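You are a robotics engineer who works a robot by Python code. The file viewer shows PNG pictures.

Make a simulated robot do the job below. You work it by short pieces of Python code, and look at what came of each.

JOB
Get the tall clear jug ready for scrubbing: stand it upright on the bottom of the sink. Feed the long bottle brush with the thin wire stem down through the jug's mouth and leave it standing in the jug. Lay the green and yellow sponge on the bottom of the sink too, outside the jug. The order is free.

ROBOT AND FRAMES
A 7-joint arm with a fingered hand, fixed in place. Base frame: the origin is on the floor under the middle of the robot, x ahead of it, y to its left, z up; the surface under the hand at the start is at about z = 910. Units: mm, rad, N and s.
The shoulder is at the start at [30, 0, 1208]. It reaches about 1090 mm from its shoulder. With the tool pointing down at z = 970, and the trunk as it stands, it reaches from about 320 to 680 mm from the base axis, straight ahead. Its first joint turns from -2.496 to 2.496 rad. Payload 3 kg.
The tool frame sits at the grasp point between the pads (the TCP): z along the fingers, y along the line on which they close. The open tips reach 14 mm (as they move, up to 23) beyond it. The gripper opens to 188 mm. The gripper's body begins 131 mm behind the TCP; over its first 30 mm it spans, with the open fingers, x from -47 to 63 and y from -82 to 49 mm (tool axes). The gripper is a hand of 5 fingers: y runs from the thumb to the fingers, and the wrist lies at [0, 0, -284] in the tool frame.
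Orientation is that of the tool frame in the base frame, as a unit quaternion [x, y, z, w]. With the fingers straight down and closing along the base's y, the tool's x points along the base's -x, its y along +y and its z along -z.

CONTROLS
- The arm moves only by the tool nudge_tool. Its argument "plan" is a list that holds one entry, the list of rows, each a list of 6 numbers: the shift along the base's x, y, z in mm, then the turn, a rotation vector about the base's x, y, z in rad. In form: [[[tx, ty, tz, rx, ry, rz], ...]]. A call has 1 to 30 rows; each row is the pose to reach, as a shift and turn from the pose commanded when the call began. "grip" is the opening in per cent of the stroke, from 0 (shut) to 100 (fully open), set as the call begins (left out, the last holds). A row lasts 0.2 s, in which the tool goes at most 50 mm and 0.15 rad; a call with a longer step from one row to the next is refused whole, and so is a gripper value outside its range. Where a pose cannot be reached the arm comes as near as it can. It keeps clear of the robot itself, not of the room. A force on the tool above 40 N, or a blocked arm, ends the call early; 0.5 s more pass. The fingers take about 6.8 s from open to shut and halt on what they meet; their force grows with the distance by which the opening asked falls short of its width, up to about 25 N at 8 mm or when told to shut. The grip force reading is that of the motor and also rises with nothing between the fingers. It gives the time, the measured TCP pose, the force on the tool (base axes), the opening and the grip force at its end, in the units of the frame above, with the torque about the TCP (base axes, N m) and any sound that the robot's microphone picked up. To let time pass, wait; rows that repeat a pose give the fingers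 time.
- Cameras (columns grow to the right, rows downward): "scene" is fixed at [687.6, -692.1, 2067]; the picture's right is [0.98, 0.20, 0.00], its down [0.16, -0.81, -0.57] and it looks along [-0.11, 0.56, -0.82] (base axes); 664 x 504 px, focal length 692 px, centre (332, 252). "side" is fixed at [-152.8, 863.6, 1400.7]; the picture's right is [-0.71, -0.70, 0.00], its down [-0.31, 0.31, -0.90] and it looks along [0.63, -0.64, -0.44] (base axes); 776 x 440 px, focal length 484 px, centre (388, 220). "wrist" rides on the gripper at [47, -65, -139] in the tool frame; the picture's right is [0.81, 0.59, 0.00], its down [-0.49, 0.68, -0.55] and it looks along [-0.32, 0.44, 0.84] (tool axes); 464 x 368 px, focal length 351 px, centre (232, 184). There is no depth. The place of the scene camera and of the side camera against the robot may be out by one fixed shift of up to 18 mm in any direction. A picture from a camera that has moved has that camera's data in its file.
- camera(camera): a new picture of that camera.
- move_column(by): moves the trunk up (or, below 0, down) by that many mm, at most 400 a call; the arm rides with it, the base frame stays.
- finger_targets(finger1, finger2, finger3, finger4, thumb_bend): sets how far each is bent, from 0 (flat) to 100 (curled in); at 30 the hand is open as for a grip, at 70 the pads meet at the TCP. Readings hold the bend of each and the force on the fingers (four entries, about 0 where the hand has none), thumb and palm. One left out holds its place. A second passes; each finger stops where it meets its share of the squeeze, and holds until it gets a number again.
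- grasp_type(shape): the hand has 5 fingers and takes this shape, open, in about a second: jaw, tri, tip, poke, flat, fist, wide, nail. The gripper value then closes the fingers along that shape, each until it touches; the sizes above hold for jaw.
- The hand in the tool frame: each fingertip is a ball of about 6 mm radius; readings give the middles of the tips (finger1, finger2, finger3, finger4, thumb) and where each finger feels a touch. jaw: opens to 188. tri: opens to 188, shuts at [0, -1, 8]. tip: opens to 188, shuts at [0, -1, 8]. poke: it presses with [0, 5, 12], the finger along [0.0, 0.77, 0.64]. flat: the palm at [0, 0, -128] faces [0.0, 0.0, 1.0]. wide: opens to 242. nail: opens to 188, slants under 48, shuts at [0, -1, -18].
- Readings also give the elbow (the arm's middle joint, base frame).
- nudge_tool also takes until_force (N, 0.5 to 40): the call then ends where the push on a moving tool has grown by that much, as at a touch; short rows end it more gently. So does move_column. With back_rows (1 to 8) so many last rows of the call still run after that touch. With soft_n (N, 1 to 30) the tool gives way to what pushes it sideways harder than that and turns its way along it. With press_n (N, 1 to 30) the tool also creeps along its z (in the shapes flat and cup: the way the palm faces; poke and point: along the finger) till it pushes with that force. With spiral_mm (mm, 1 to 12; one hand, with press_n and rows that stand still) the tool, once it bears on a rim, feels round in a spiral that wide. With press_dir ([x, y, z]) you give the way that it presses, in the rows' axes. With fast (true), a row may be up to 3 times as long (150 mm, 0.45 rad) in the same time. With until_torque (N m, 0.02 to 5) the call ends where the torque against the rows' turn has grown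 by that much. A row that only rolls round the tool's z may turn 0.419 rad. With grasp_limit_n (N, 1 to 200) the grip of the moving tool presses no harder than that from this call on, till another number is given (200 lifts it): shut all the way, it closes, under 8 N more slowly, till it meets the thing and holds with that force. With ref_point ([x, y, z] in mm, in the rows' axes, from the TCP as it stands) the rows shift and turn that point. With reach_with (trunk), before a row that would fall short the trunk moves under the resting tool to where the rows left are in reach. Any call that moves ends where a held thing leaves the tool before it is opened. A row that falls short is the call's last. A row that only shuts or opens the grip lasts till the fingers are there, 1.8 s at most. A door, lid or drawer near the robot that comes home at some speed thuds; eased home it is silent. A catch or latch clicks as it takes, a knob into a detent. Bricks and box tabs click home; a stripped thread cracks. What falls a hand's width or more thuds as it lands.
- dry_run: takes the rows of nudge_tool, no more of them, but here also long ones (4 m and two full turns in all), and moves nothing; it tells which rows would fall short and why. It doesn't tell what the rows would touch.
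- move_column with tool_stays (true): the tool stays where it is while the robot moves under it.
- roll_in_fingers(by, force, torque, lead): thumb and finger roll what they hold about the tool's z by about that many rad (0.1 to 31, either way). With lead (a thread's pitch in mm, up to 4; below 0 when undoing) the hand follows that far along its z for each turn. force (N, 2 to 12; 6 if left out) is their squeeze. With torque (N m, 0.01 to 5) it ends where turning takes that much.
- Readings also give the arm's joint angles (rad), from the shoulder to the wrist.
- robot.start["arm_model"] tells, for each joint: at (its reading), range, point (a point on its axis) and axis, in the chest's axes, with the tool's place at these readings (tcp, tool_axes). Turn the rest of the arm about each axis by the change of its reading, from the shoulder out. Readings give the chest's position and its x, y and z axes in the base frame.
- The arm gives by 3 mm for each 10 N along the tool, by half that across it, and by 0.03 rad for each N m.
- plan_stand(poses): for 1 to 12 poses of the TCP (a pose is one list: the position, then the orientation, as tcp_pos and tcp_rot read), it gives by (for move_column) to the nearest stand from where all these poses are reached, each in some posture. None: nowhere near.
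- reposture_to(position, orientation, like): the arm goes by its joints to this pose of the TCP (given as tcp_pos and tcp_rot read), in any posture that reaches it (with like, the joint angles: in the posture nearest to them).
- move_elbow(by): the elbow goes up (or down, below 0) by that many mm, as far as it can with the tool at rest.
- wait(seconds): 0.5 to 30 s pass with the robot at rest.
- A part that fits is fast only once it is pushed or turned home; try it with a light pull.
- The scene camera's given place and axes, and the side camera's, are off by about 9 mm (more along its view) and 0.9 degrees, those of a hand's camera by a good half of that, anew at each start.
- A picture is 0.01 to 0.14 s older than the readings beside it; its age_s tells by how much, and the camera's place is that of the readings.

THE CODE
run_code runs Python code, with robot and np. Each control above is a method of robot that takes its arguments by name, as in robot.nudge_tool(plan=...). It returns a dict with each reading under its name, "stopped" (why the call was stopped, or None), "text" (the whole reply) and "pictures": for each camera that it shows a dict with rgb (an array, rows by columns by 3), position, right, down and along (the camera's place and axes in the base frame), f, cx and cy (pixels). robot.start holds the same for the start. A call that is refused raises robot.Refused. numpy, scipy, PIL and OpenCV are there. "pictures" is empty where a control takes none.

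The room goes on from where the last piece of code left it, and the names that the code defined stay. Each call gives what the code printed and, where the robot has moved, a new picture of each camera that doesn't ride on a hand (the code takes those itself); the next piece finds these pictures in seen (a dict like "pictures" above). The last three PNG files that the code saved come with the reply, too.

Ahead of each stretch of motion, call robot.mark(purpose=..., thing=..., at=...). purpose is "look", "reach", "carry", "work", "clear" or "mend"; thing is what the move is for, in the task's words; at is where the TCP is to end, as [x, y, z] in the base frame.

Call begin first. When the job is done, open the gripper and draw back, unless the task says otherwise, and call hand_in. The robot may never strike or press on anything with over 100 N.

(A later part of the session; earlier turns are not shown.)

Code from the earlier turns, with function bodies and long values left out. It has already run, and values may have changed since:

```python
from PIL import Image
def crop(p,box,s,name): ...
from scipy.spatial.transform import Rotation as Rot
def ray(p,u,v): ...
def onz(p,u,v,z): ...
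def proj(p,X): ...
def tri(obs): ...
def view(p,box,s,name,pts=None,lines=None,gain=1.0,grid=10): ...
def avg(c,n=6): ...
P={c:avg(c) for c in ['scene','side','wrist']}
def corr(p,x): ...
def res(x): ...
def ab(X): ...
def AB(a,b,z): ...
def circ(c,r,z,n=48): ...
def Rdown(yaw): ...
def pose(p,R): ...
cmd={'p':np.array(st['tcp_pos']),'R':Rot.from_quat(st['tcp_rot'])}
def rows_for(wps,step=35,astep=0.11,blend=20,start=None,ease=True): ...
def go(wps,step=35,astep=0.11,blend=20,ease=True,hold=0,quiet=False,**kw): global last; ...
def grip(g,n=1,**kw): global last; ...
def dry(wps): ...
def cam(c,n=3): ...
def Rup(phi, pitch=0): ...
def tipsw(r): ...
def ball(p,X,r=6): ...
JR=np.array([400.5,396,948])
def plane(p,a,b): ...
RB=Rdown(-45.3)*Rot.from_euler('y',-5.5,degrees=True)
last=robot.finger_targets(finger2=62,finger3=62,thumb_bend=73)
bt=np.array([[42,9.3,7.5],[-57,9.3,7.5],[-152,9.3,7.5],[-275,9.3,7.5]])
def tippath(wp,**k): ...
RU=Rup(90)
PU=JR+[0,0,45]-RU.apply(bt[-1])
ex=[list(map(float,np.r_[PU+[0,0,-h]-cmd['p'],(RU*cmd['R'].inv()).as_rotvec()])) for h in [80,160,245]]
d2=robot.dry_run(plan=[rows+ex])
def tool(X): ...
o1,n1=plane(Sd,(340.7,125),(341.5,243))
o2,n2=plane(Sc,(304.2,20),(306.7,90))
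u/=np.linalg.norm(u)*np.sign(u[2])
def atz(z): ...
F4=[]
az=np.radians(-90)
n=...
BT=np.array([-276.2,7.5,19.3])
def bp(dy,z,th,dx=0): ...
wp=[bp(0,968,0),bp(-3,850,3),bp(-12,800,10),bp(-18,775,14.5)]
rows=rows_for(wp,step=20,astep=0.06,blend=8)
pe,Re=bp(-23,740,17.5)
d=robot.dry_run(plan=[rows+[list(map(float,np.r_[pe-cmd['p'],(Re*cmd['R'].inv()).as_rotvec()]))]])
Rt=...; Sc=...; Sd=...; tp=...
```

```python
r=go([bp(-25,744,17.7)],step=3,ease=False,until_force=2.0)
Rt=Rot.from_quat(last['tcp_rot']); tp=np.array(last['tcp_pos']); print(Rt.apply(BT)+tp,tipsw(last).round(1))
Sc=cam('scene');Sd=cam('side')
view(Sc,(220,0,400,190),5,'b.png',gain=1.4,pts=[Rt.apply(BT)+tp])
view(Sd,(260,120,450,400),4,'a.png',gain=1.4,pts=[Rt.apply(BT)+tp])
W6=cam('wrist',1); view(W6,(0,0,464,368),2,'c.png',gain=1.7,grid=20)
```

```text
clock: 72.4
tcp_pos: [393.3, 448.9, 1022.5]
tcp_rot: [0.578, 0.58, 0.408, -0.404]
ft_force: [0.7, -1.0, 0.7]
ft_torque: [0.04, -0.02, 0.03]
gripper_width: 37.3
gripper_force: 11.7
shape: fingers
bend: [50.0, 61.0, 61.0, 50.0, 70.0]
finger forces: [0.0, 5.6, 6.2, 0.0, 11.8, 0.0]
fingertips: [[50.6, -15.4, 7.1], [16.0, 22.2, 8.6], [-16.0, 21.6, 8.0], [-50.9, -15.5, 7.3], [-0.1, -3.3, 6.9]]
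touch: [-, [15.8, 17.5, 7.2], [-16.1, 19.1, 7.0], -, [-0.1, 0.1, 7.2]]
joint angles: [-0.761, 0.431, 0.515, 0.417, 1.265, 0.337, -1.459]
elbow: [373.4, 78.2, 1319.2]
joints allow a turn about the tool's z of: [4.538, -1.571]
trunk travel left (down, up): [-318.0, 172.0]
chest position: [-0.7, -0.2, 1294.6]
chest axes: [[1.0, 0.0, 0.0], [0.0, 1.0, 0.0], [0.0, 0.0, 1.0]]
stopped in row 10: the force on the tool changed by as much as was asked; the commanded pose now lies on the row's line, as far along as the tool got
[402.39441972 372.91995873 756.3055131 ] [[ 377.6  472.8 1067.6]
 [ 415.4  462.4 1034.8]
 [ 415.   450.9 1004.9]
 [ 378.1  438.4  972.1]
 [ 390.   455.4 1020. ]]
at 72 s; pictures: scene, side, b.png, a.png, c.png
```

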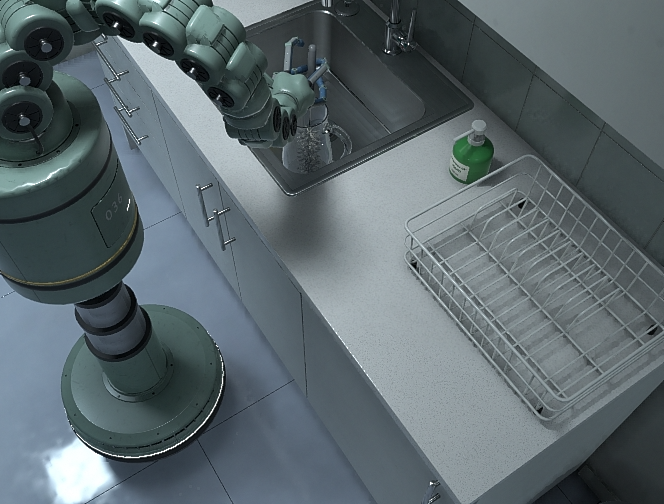

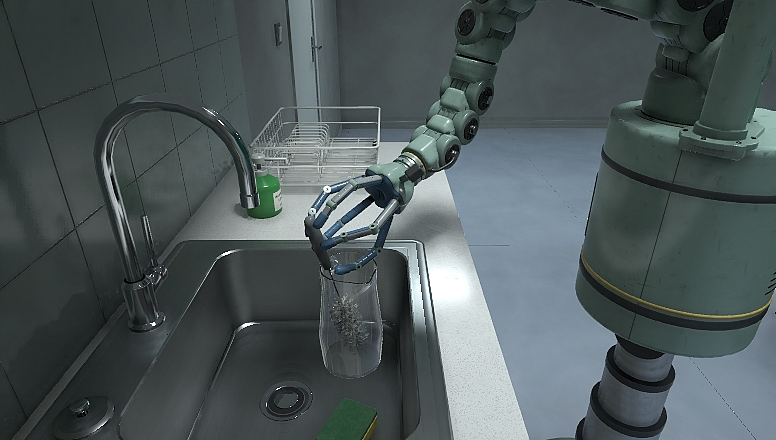

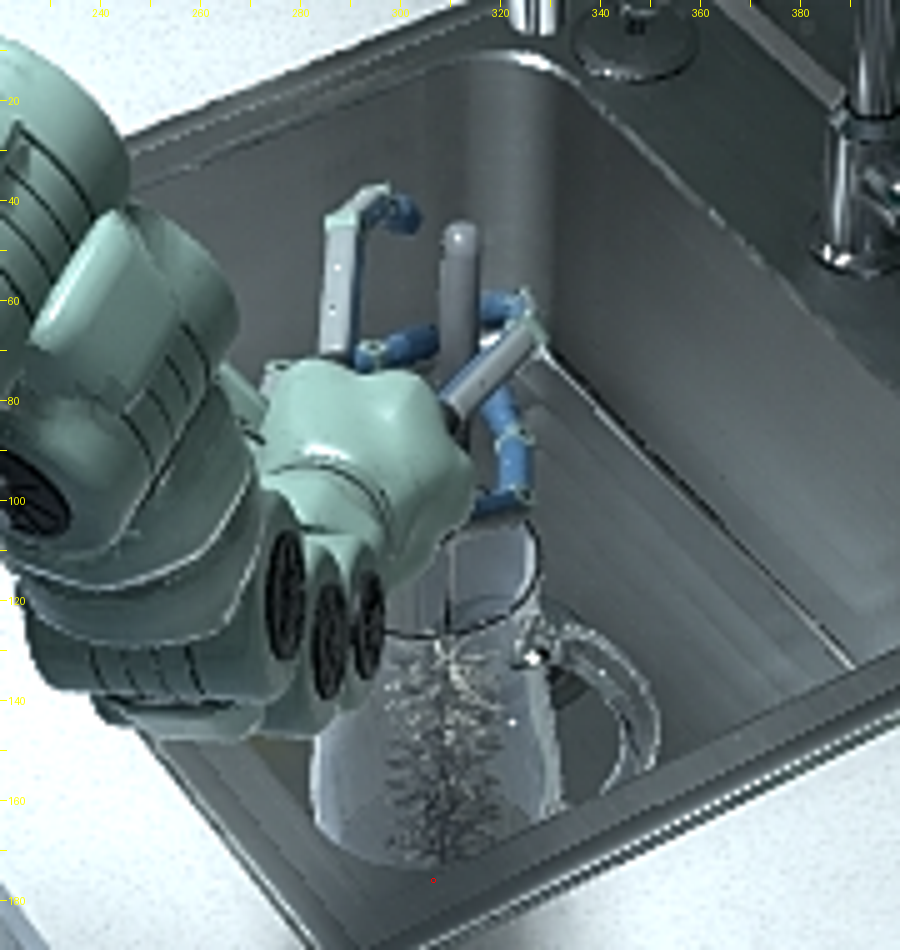

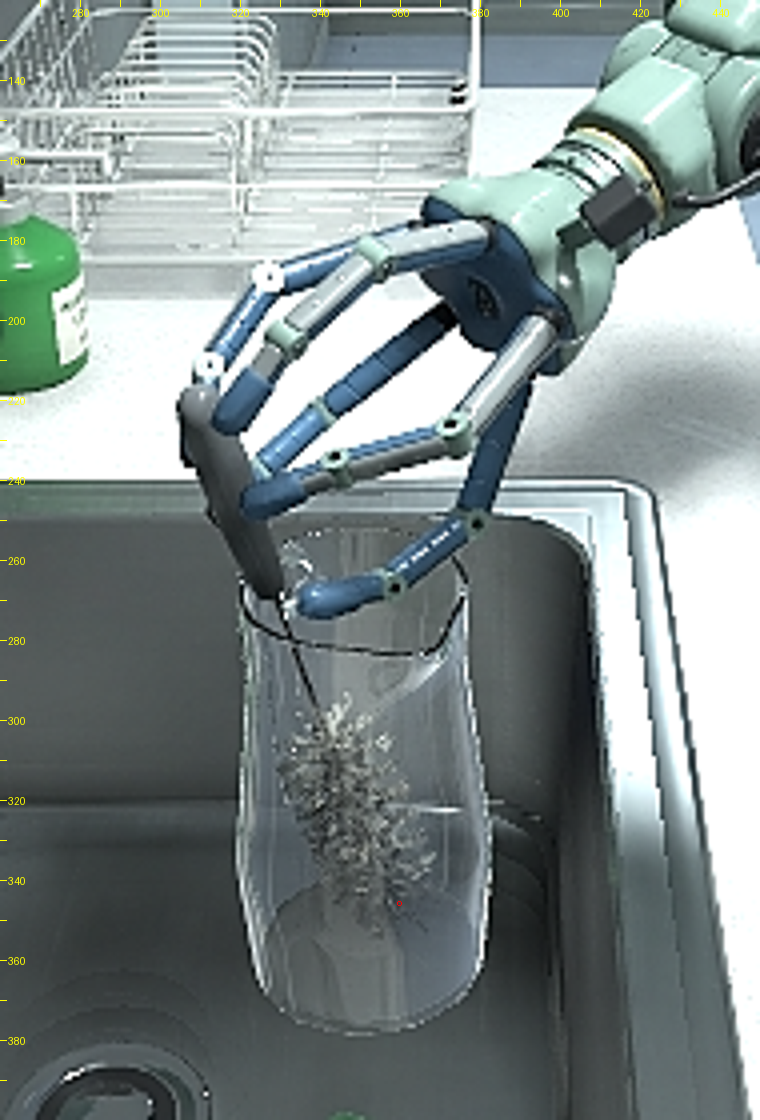

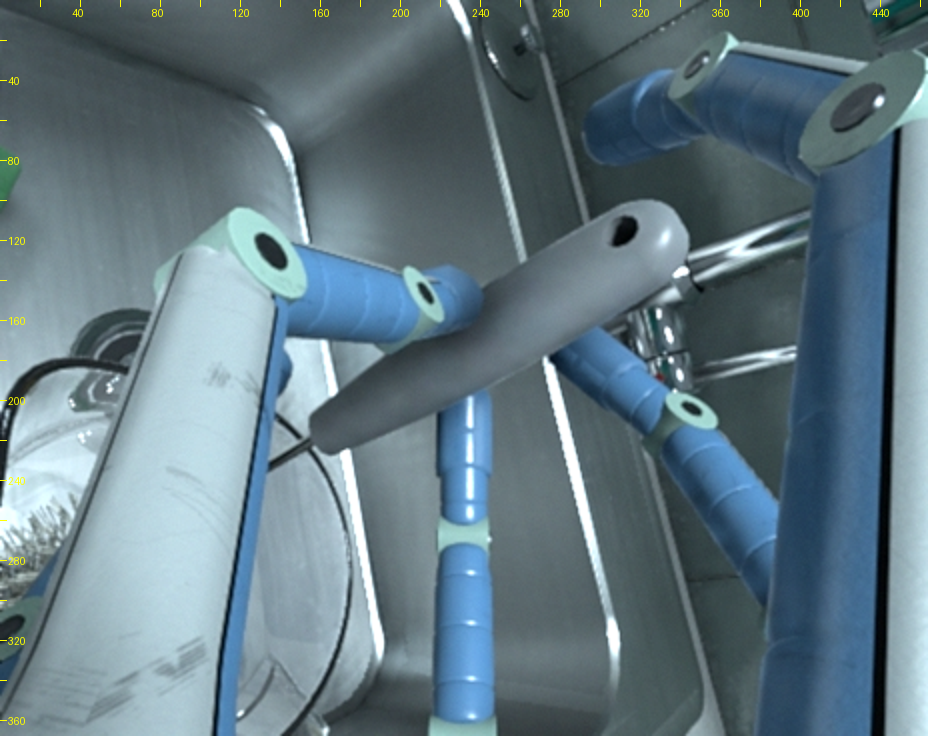

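```python
PE=tp+np.array([20,-140,110.])
robot.mark(purpose='clear',thing='long bottle brush',at=list(map(float,PE)))
last=robot.finger_targets(finger2=52,finger3=52,thumb_bend=56); print(last['text'])
Sc=cam('scene');Sd=cam('side')
view(Sc,(220,0,400,190),4,'b.png',gain=1.4)
view(Sd,(260,120,450,400),3.5,'a.png',gain=1.4)
W6=cam('wrist',1); view(W6,(0,0,464,368),2,'c.png',gain=1.7,grid=20)
wp=[(tp+[0,-55,30],cmd['R']),(PE,cmd['R'])]
dry(wp)
```

```text
clock: 73.6
tcp_pos: [393.4, 448.8, 1022.4]
tcp_rot: [0.578, 0.58, 0.407, -0.404]
ft_force: [0.4, -1.2, 1.0]
mean force: [0.17, -0.05, 0.16]
ft_torque: [0.01, -0.01, 0.01]
gripper_width: 39.4
gripper_force: 0.0
shape: fingers
bend: [50.0, 52.0, 52.0, 50.0, 57.0]
finger forces: [0.0, 0.0, 0.0, 0.0, 0.0, 0.1]
fingertips: [[50.6, -15.4, 7.1], [28.0, 38.0, 8.4], [-27.5, 39.0, 8.0], [-50.9, -15.5, 7.3], [0.0, -36.2, 7.2]]
joint angles: [-0.759, 0.431, 0.513, 0.417, 1.265, 0.337, -1.459]
elbow: [370.4, 76.4, 1322.9]
trunk travel left (down, up): [-318.0, 172.0]
chest position: [-0.7, -0.2, 1294.6]
chest axes: [[1.0, 0.0, 0.0], [0.0, 1.0, 0.0], [0.0, 0.0, 1.0]]
every row is in reach
fingertips at the last pose, as now bent (base frame): [[397.0, 333.0, 1178.0], [451.0, 326.0, 1156.0], [452.0, 307.0, 1103.0], [397.0, 298.0, 1082.0], [377.0, 315.0, 1130.0]]
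at 74 s; pictures: scene, side, b.png, a.png, c.png
```

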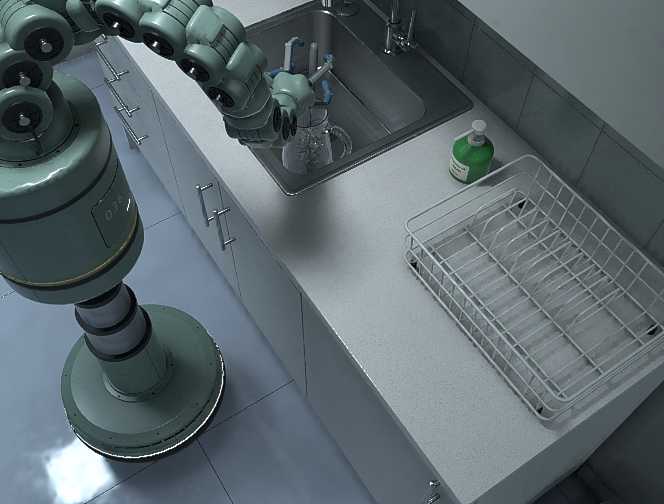

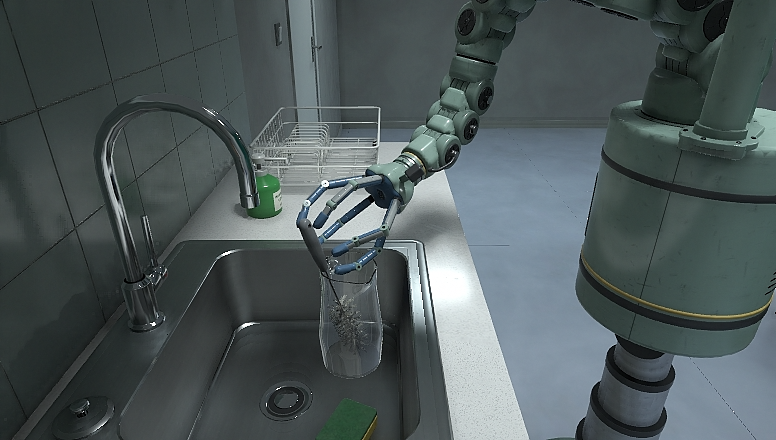

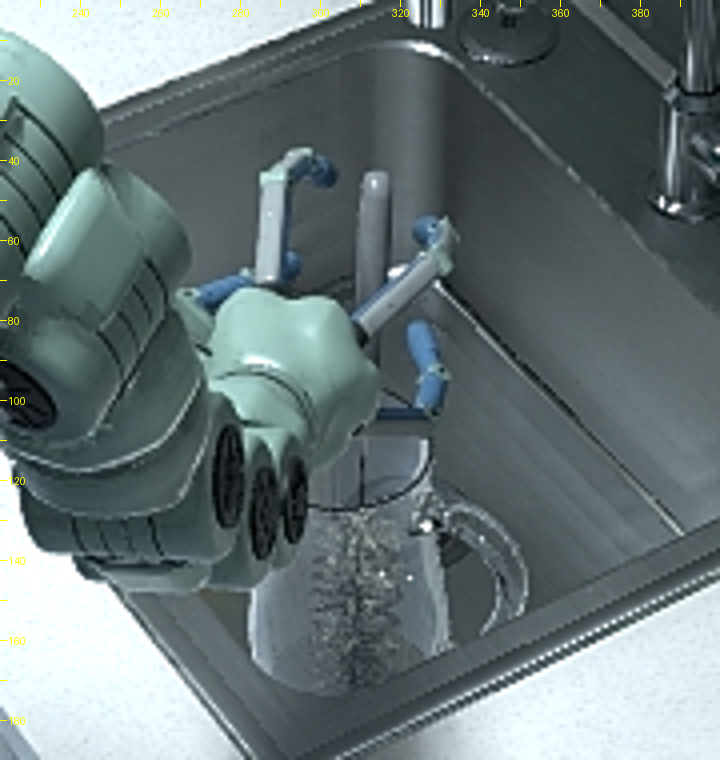

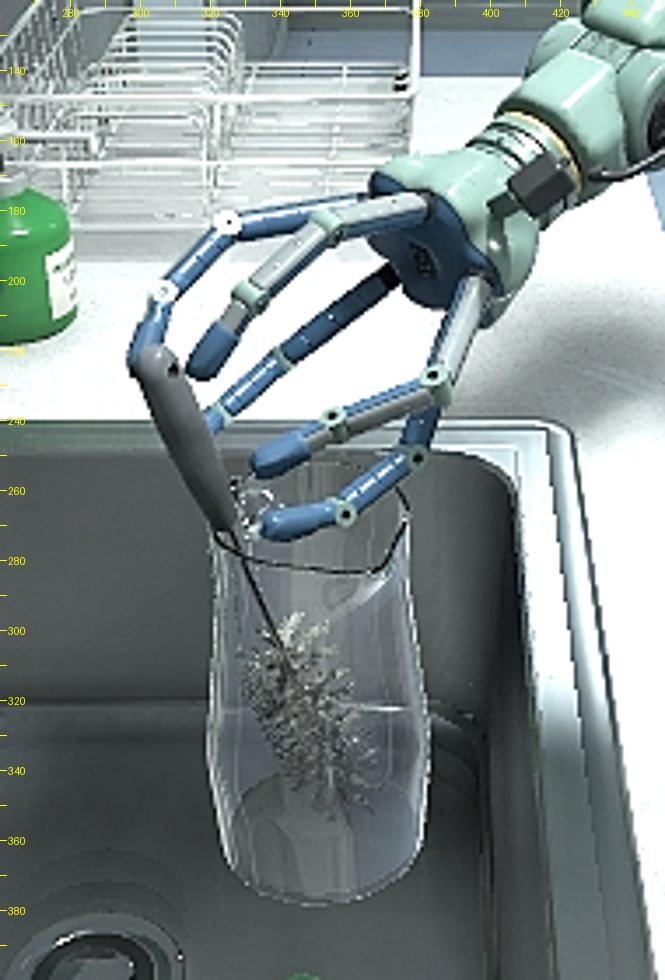

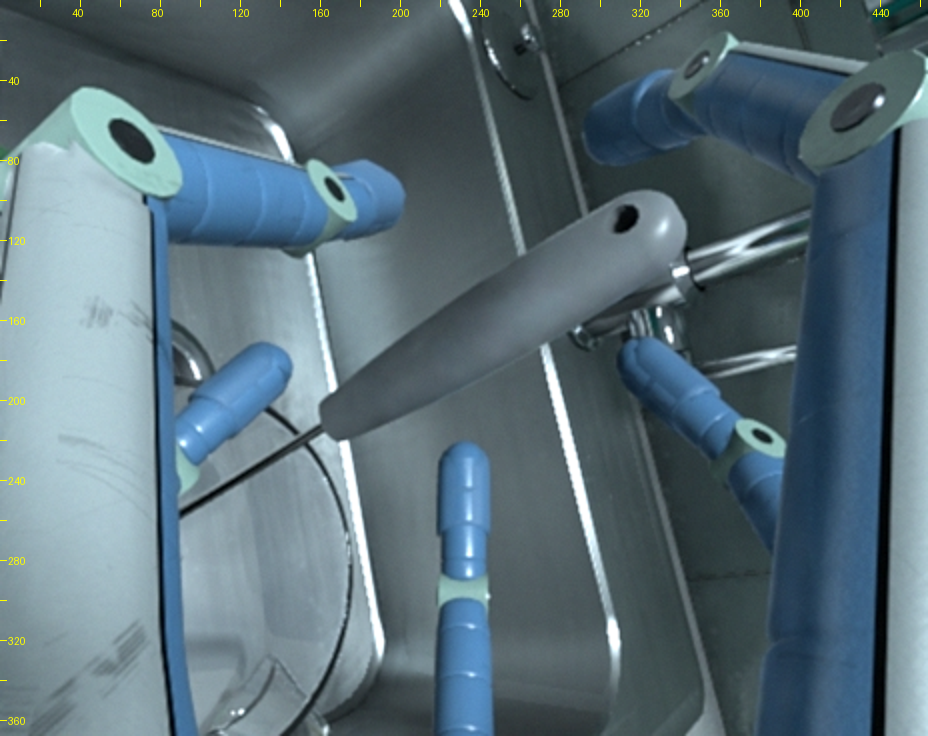

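```python
RE=cmd['R']
r=go([(tp+[0,-70,55],RE)],step=30,quiet=True); print(r['stopped'],r['ft_force'])
r=go([(PE,RE)],step=25,grip=100)
Sc=cam('scene');Sd=cam('side')
view(Sc,(170,0,480,210),4,'b.png',gain=1.4)
view(Sd,(200,170,460,440),4,'a.png',gain=1.4)
dif=np.abs(Sc['rgb']-P['scene']['rgb']).max(2); Image.fromarray(np.clip(dif*4,0,255).astype(np.uint8)).resize((996,756)).save('c.png')
```

```text
None [-0.1, -0.1, 0.2]
clock: 76.7
tcp_pos: [412.5, 308.1, 1132.1]
tcp_rot: [0.581, 0.58, 0.404, -0.404]
ft_force: [1.0, 0.2, -0.3]
ft_torque: [-0.01, -0.01, 0.0]
gripper_width: 187.1
gripper_force: 0.1
shape: jaw
bend: [30.0, 30.0, 30.0, 30.0, 30.0]
finger forces: [0.0, 0.0, 0.0, 0.0, 0.0, 0.1]
fingertips: [[94.7, -31.2, 8.3], [58.4, 81.3, 8.1], [-58.7, 81.1, 7.2], [-94.9, -30.8, 7.4], [-0.6, -100.0, 8.1]]
joint angles: [-0.138, 0.316, 0.367, 0.497, 0.908, 0.305, -1.251]
elbow: [367.6, -76.1, 1421.1]
joints allow a turn about the tool's z of: [4.363, -1.92]
trunk travel left (down, up): [-318.0, 172.0]
chest position: [-0.7, -0.1, 1294.6]
chest axes: [[1.0, 0.0, 0.0], [0.0, 1.0, -0.0001], [0.0, 0.0001, 1.0]]
at 77 s; pictures: scene, side, b.png, a.png, c.png
```

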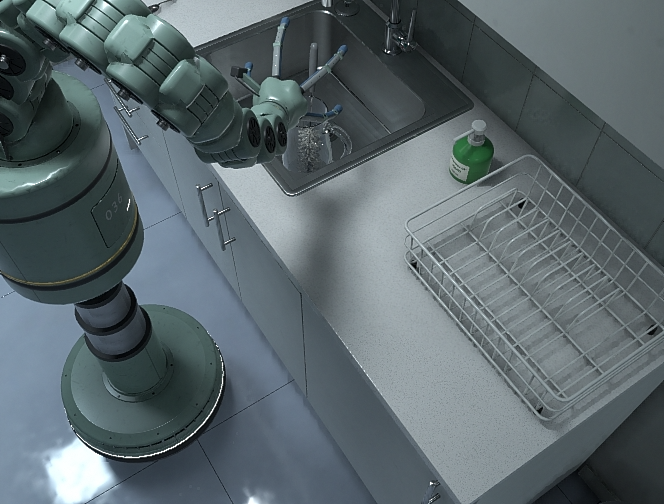

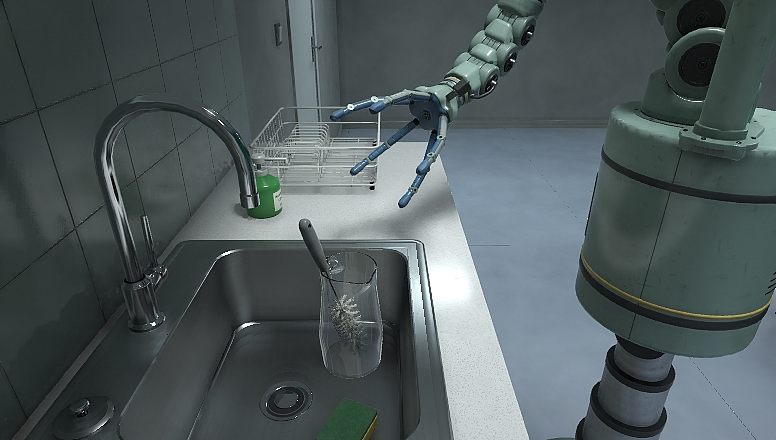

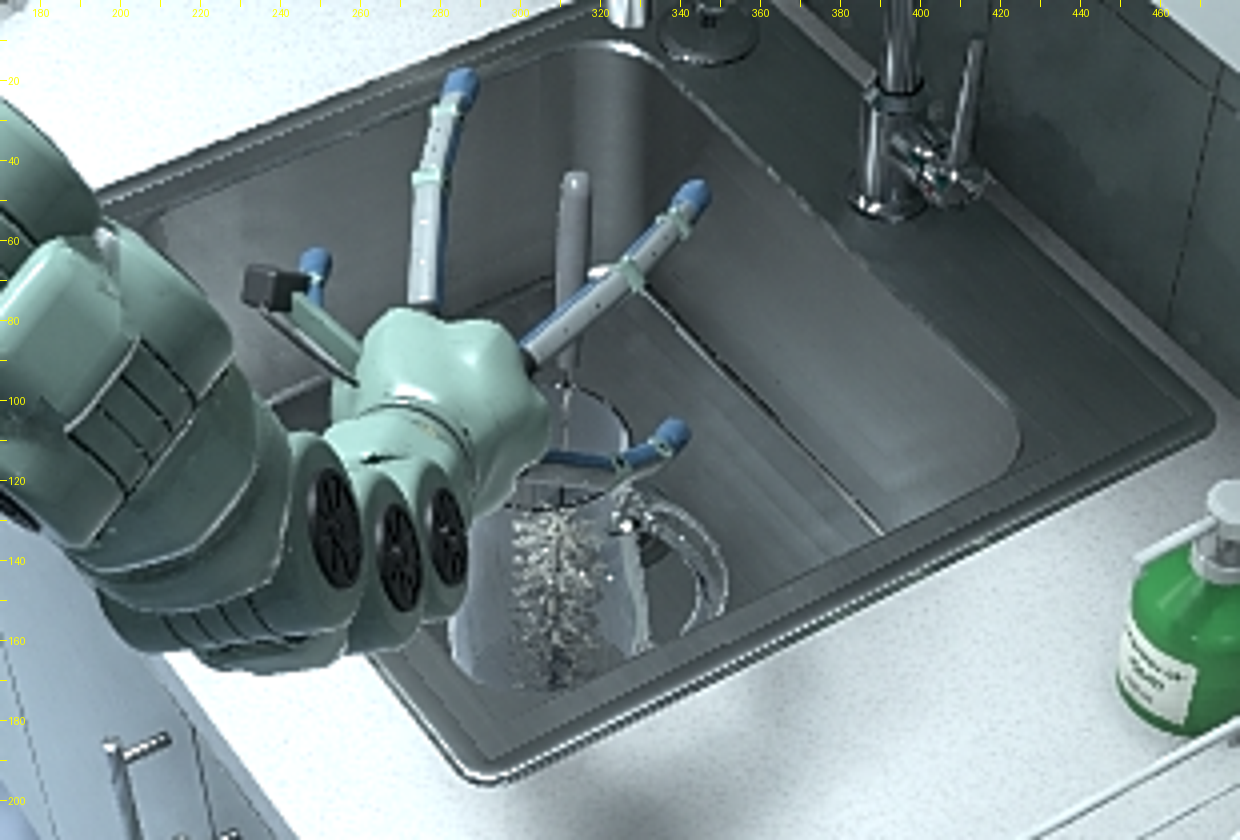

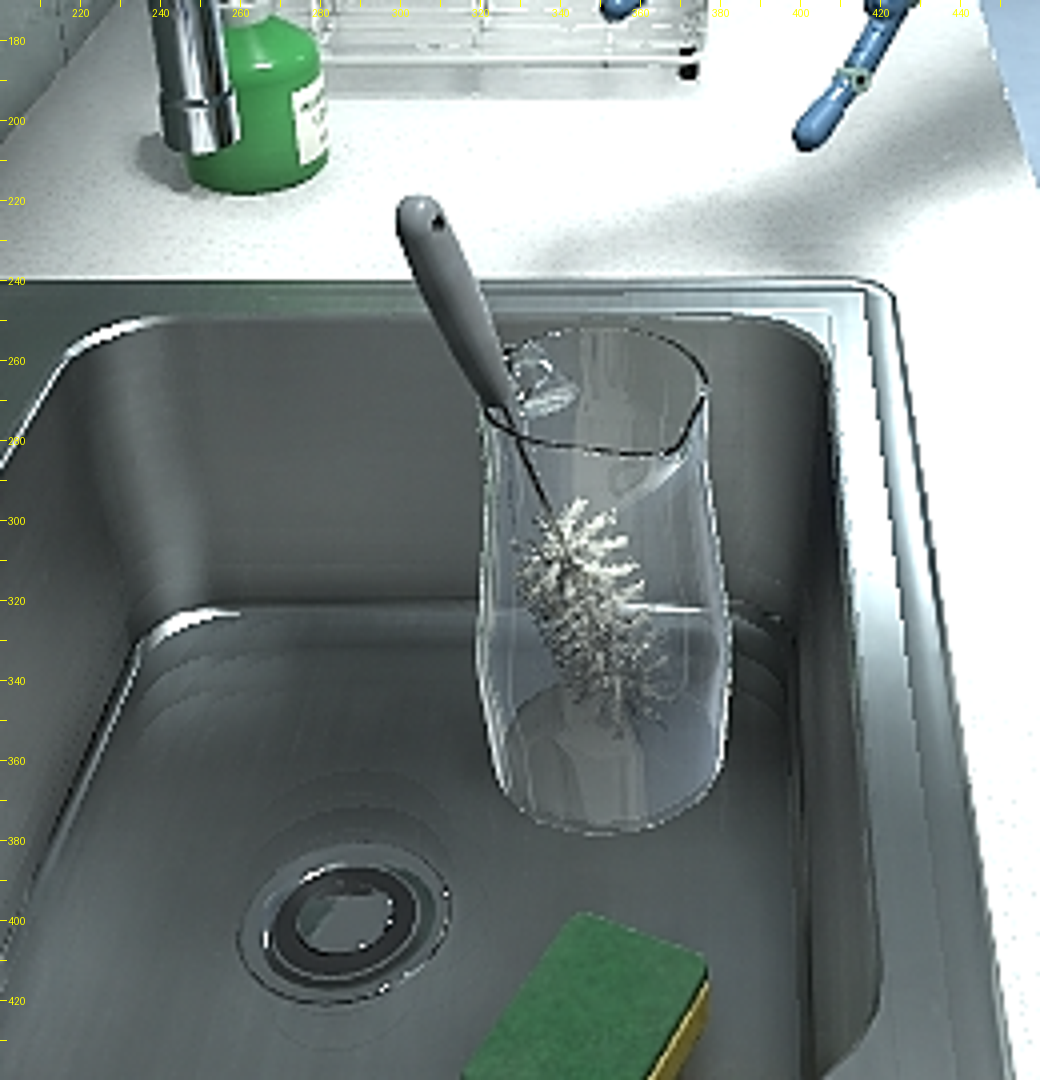

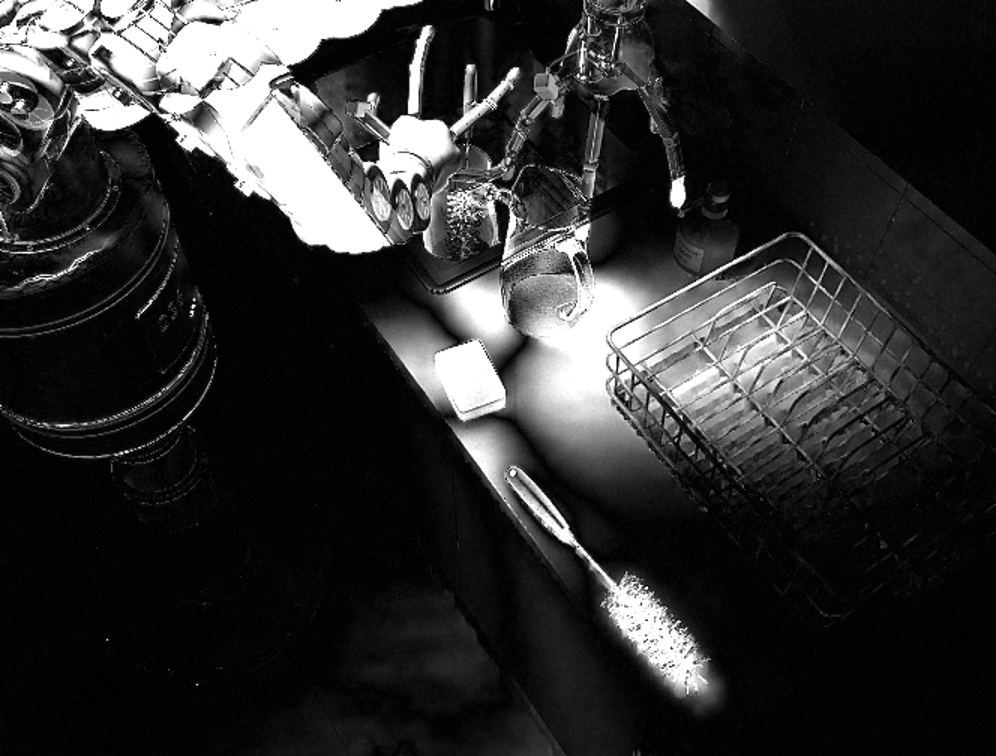

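Request:
hand_in()

```text
Handed in.
```

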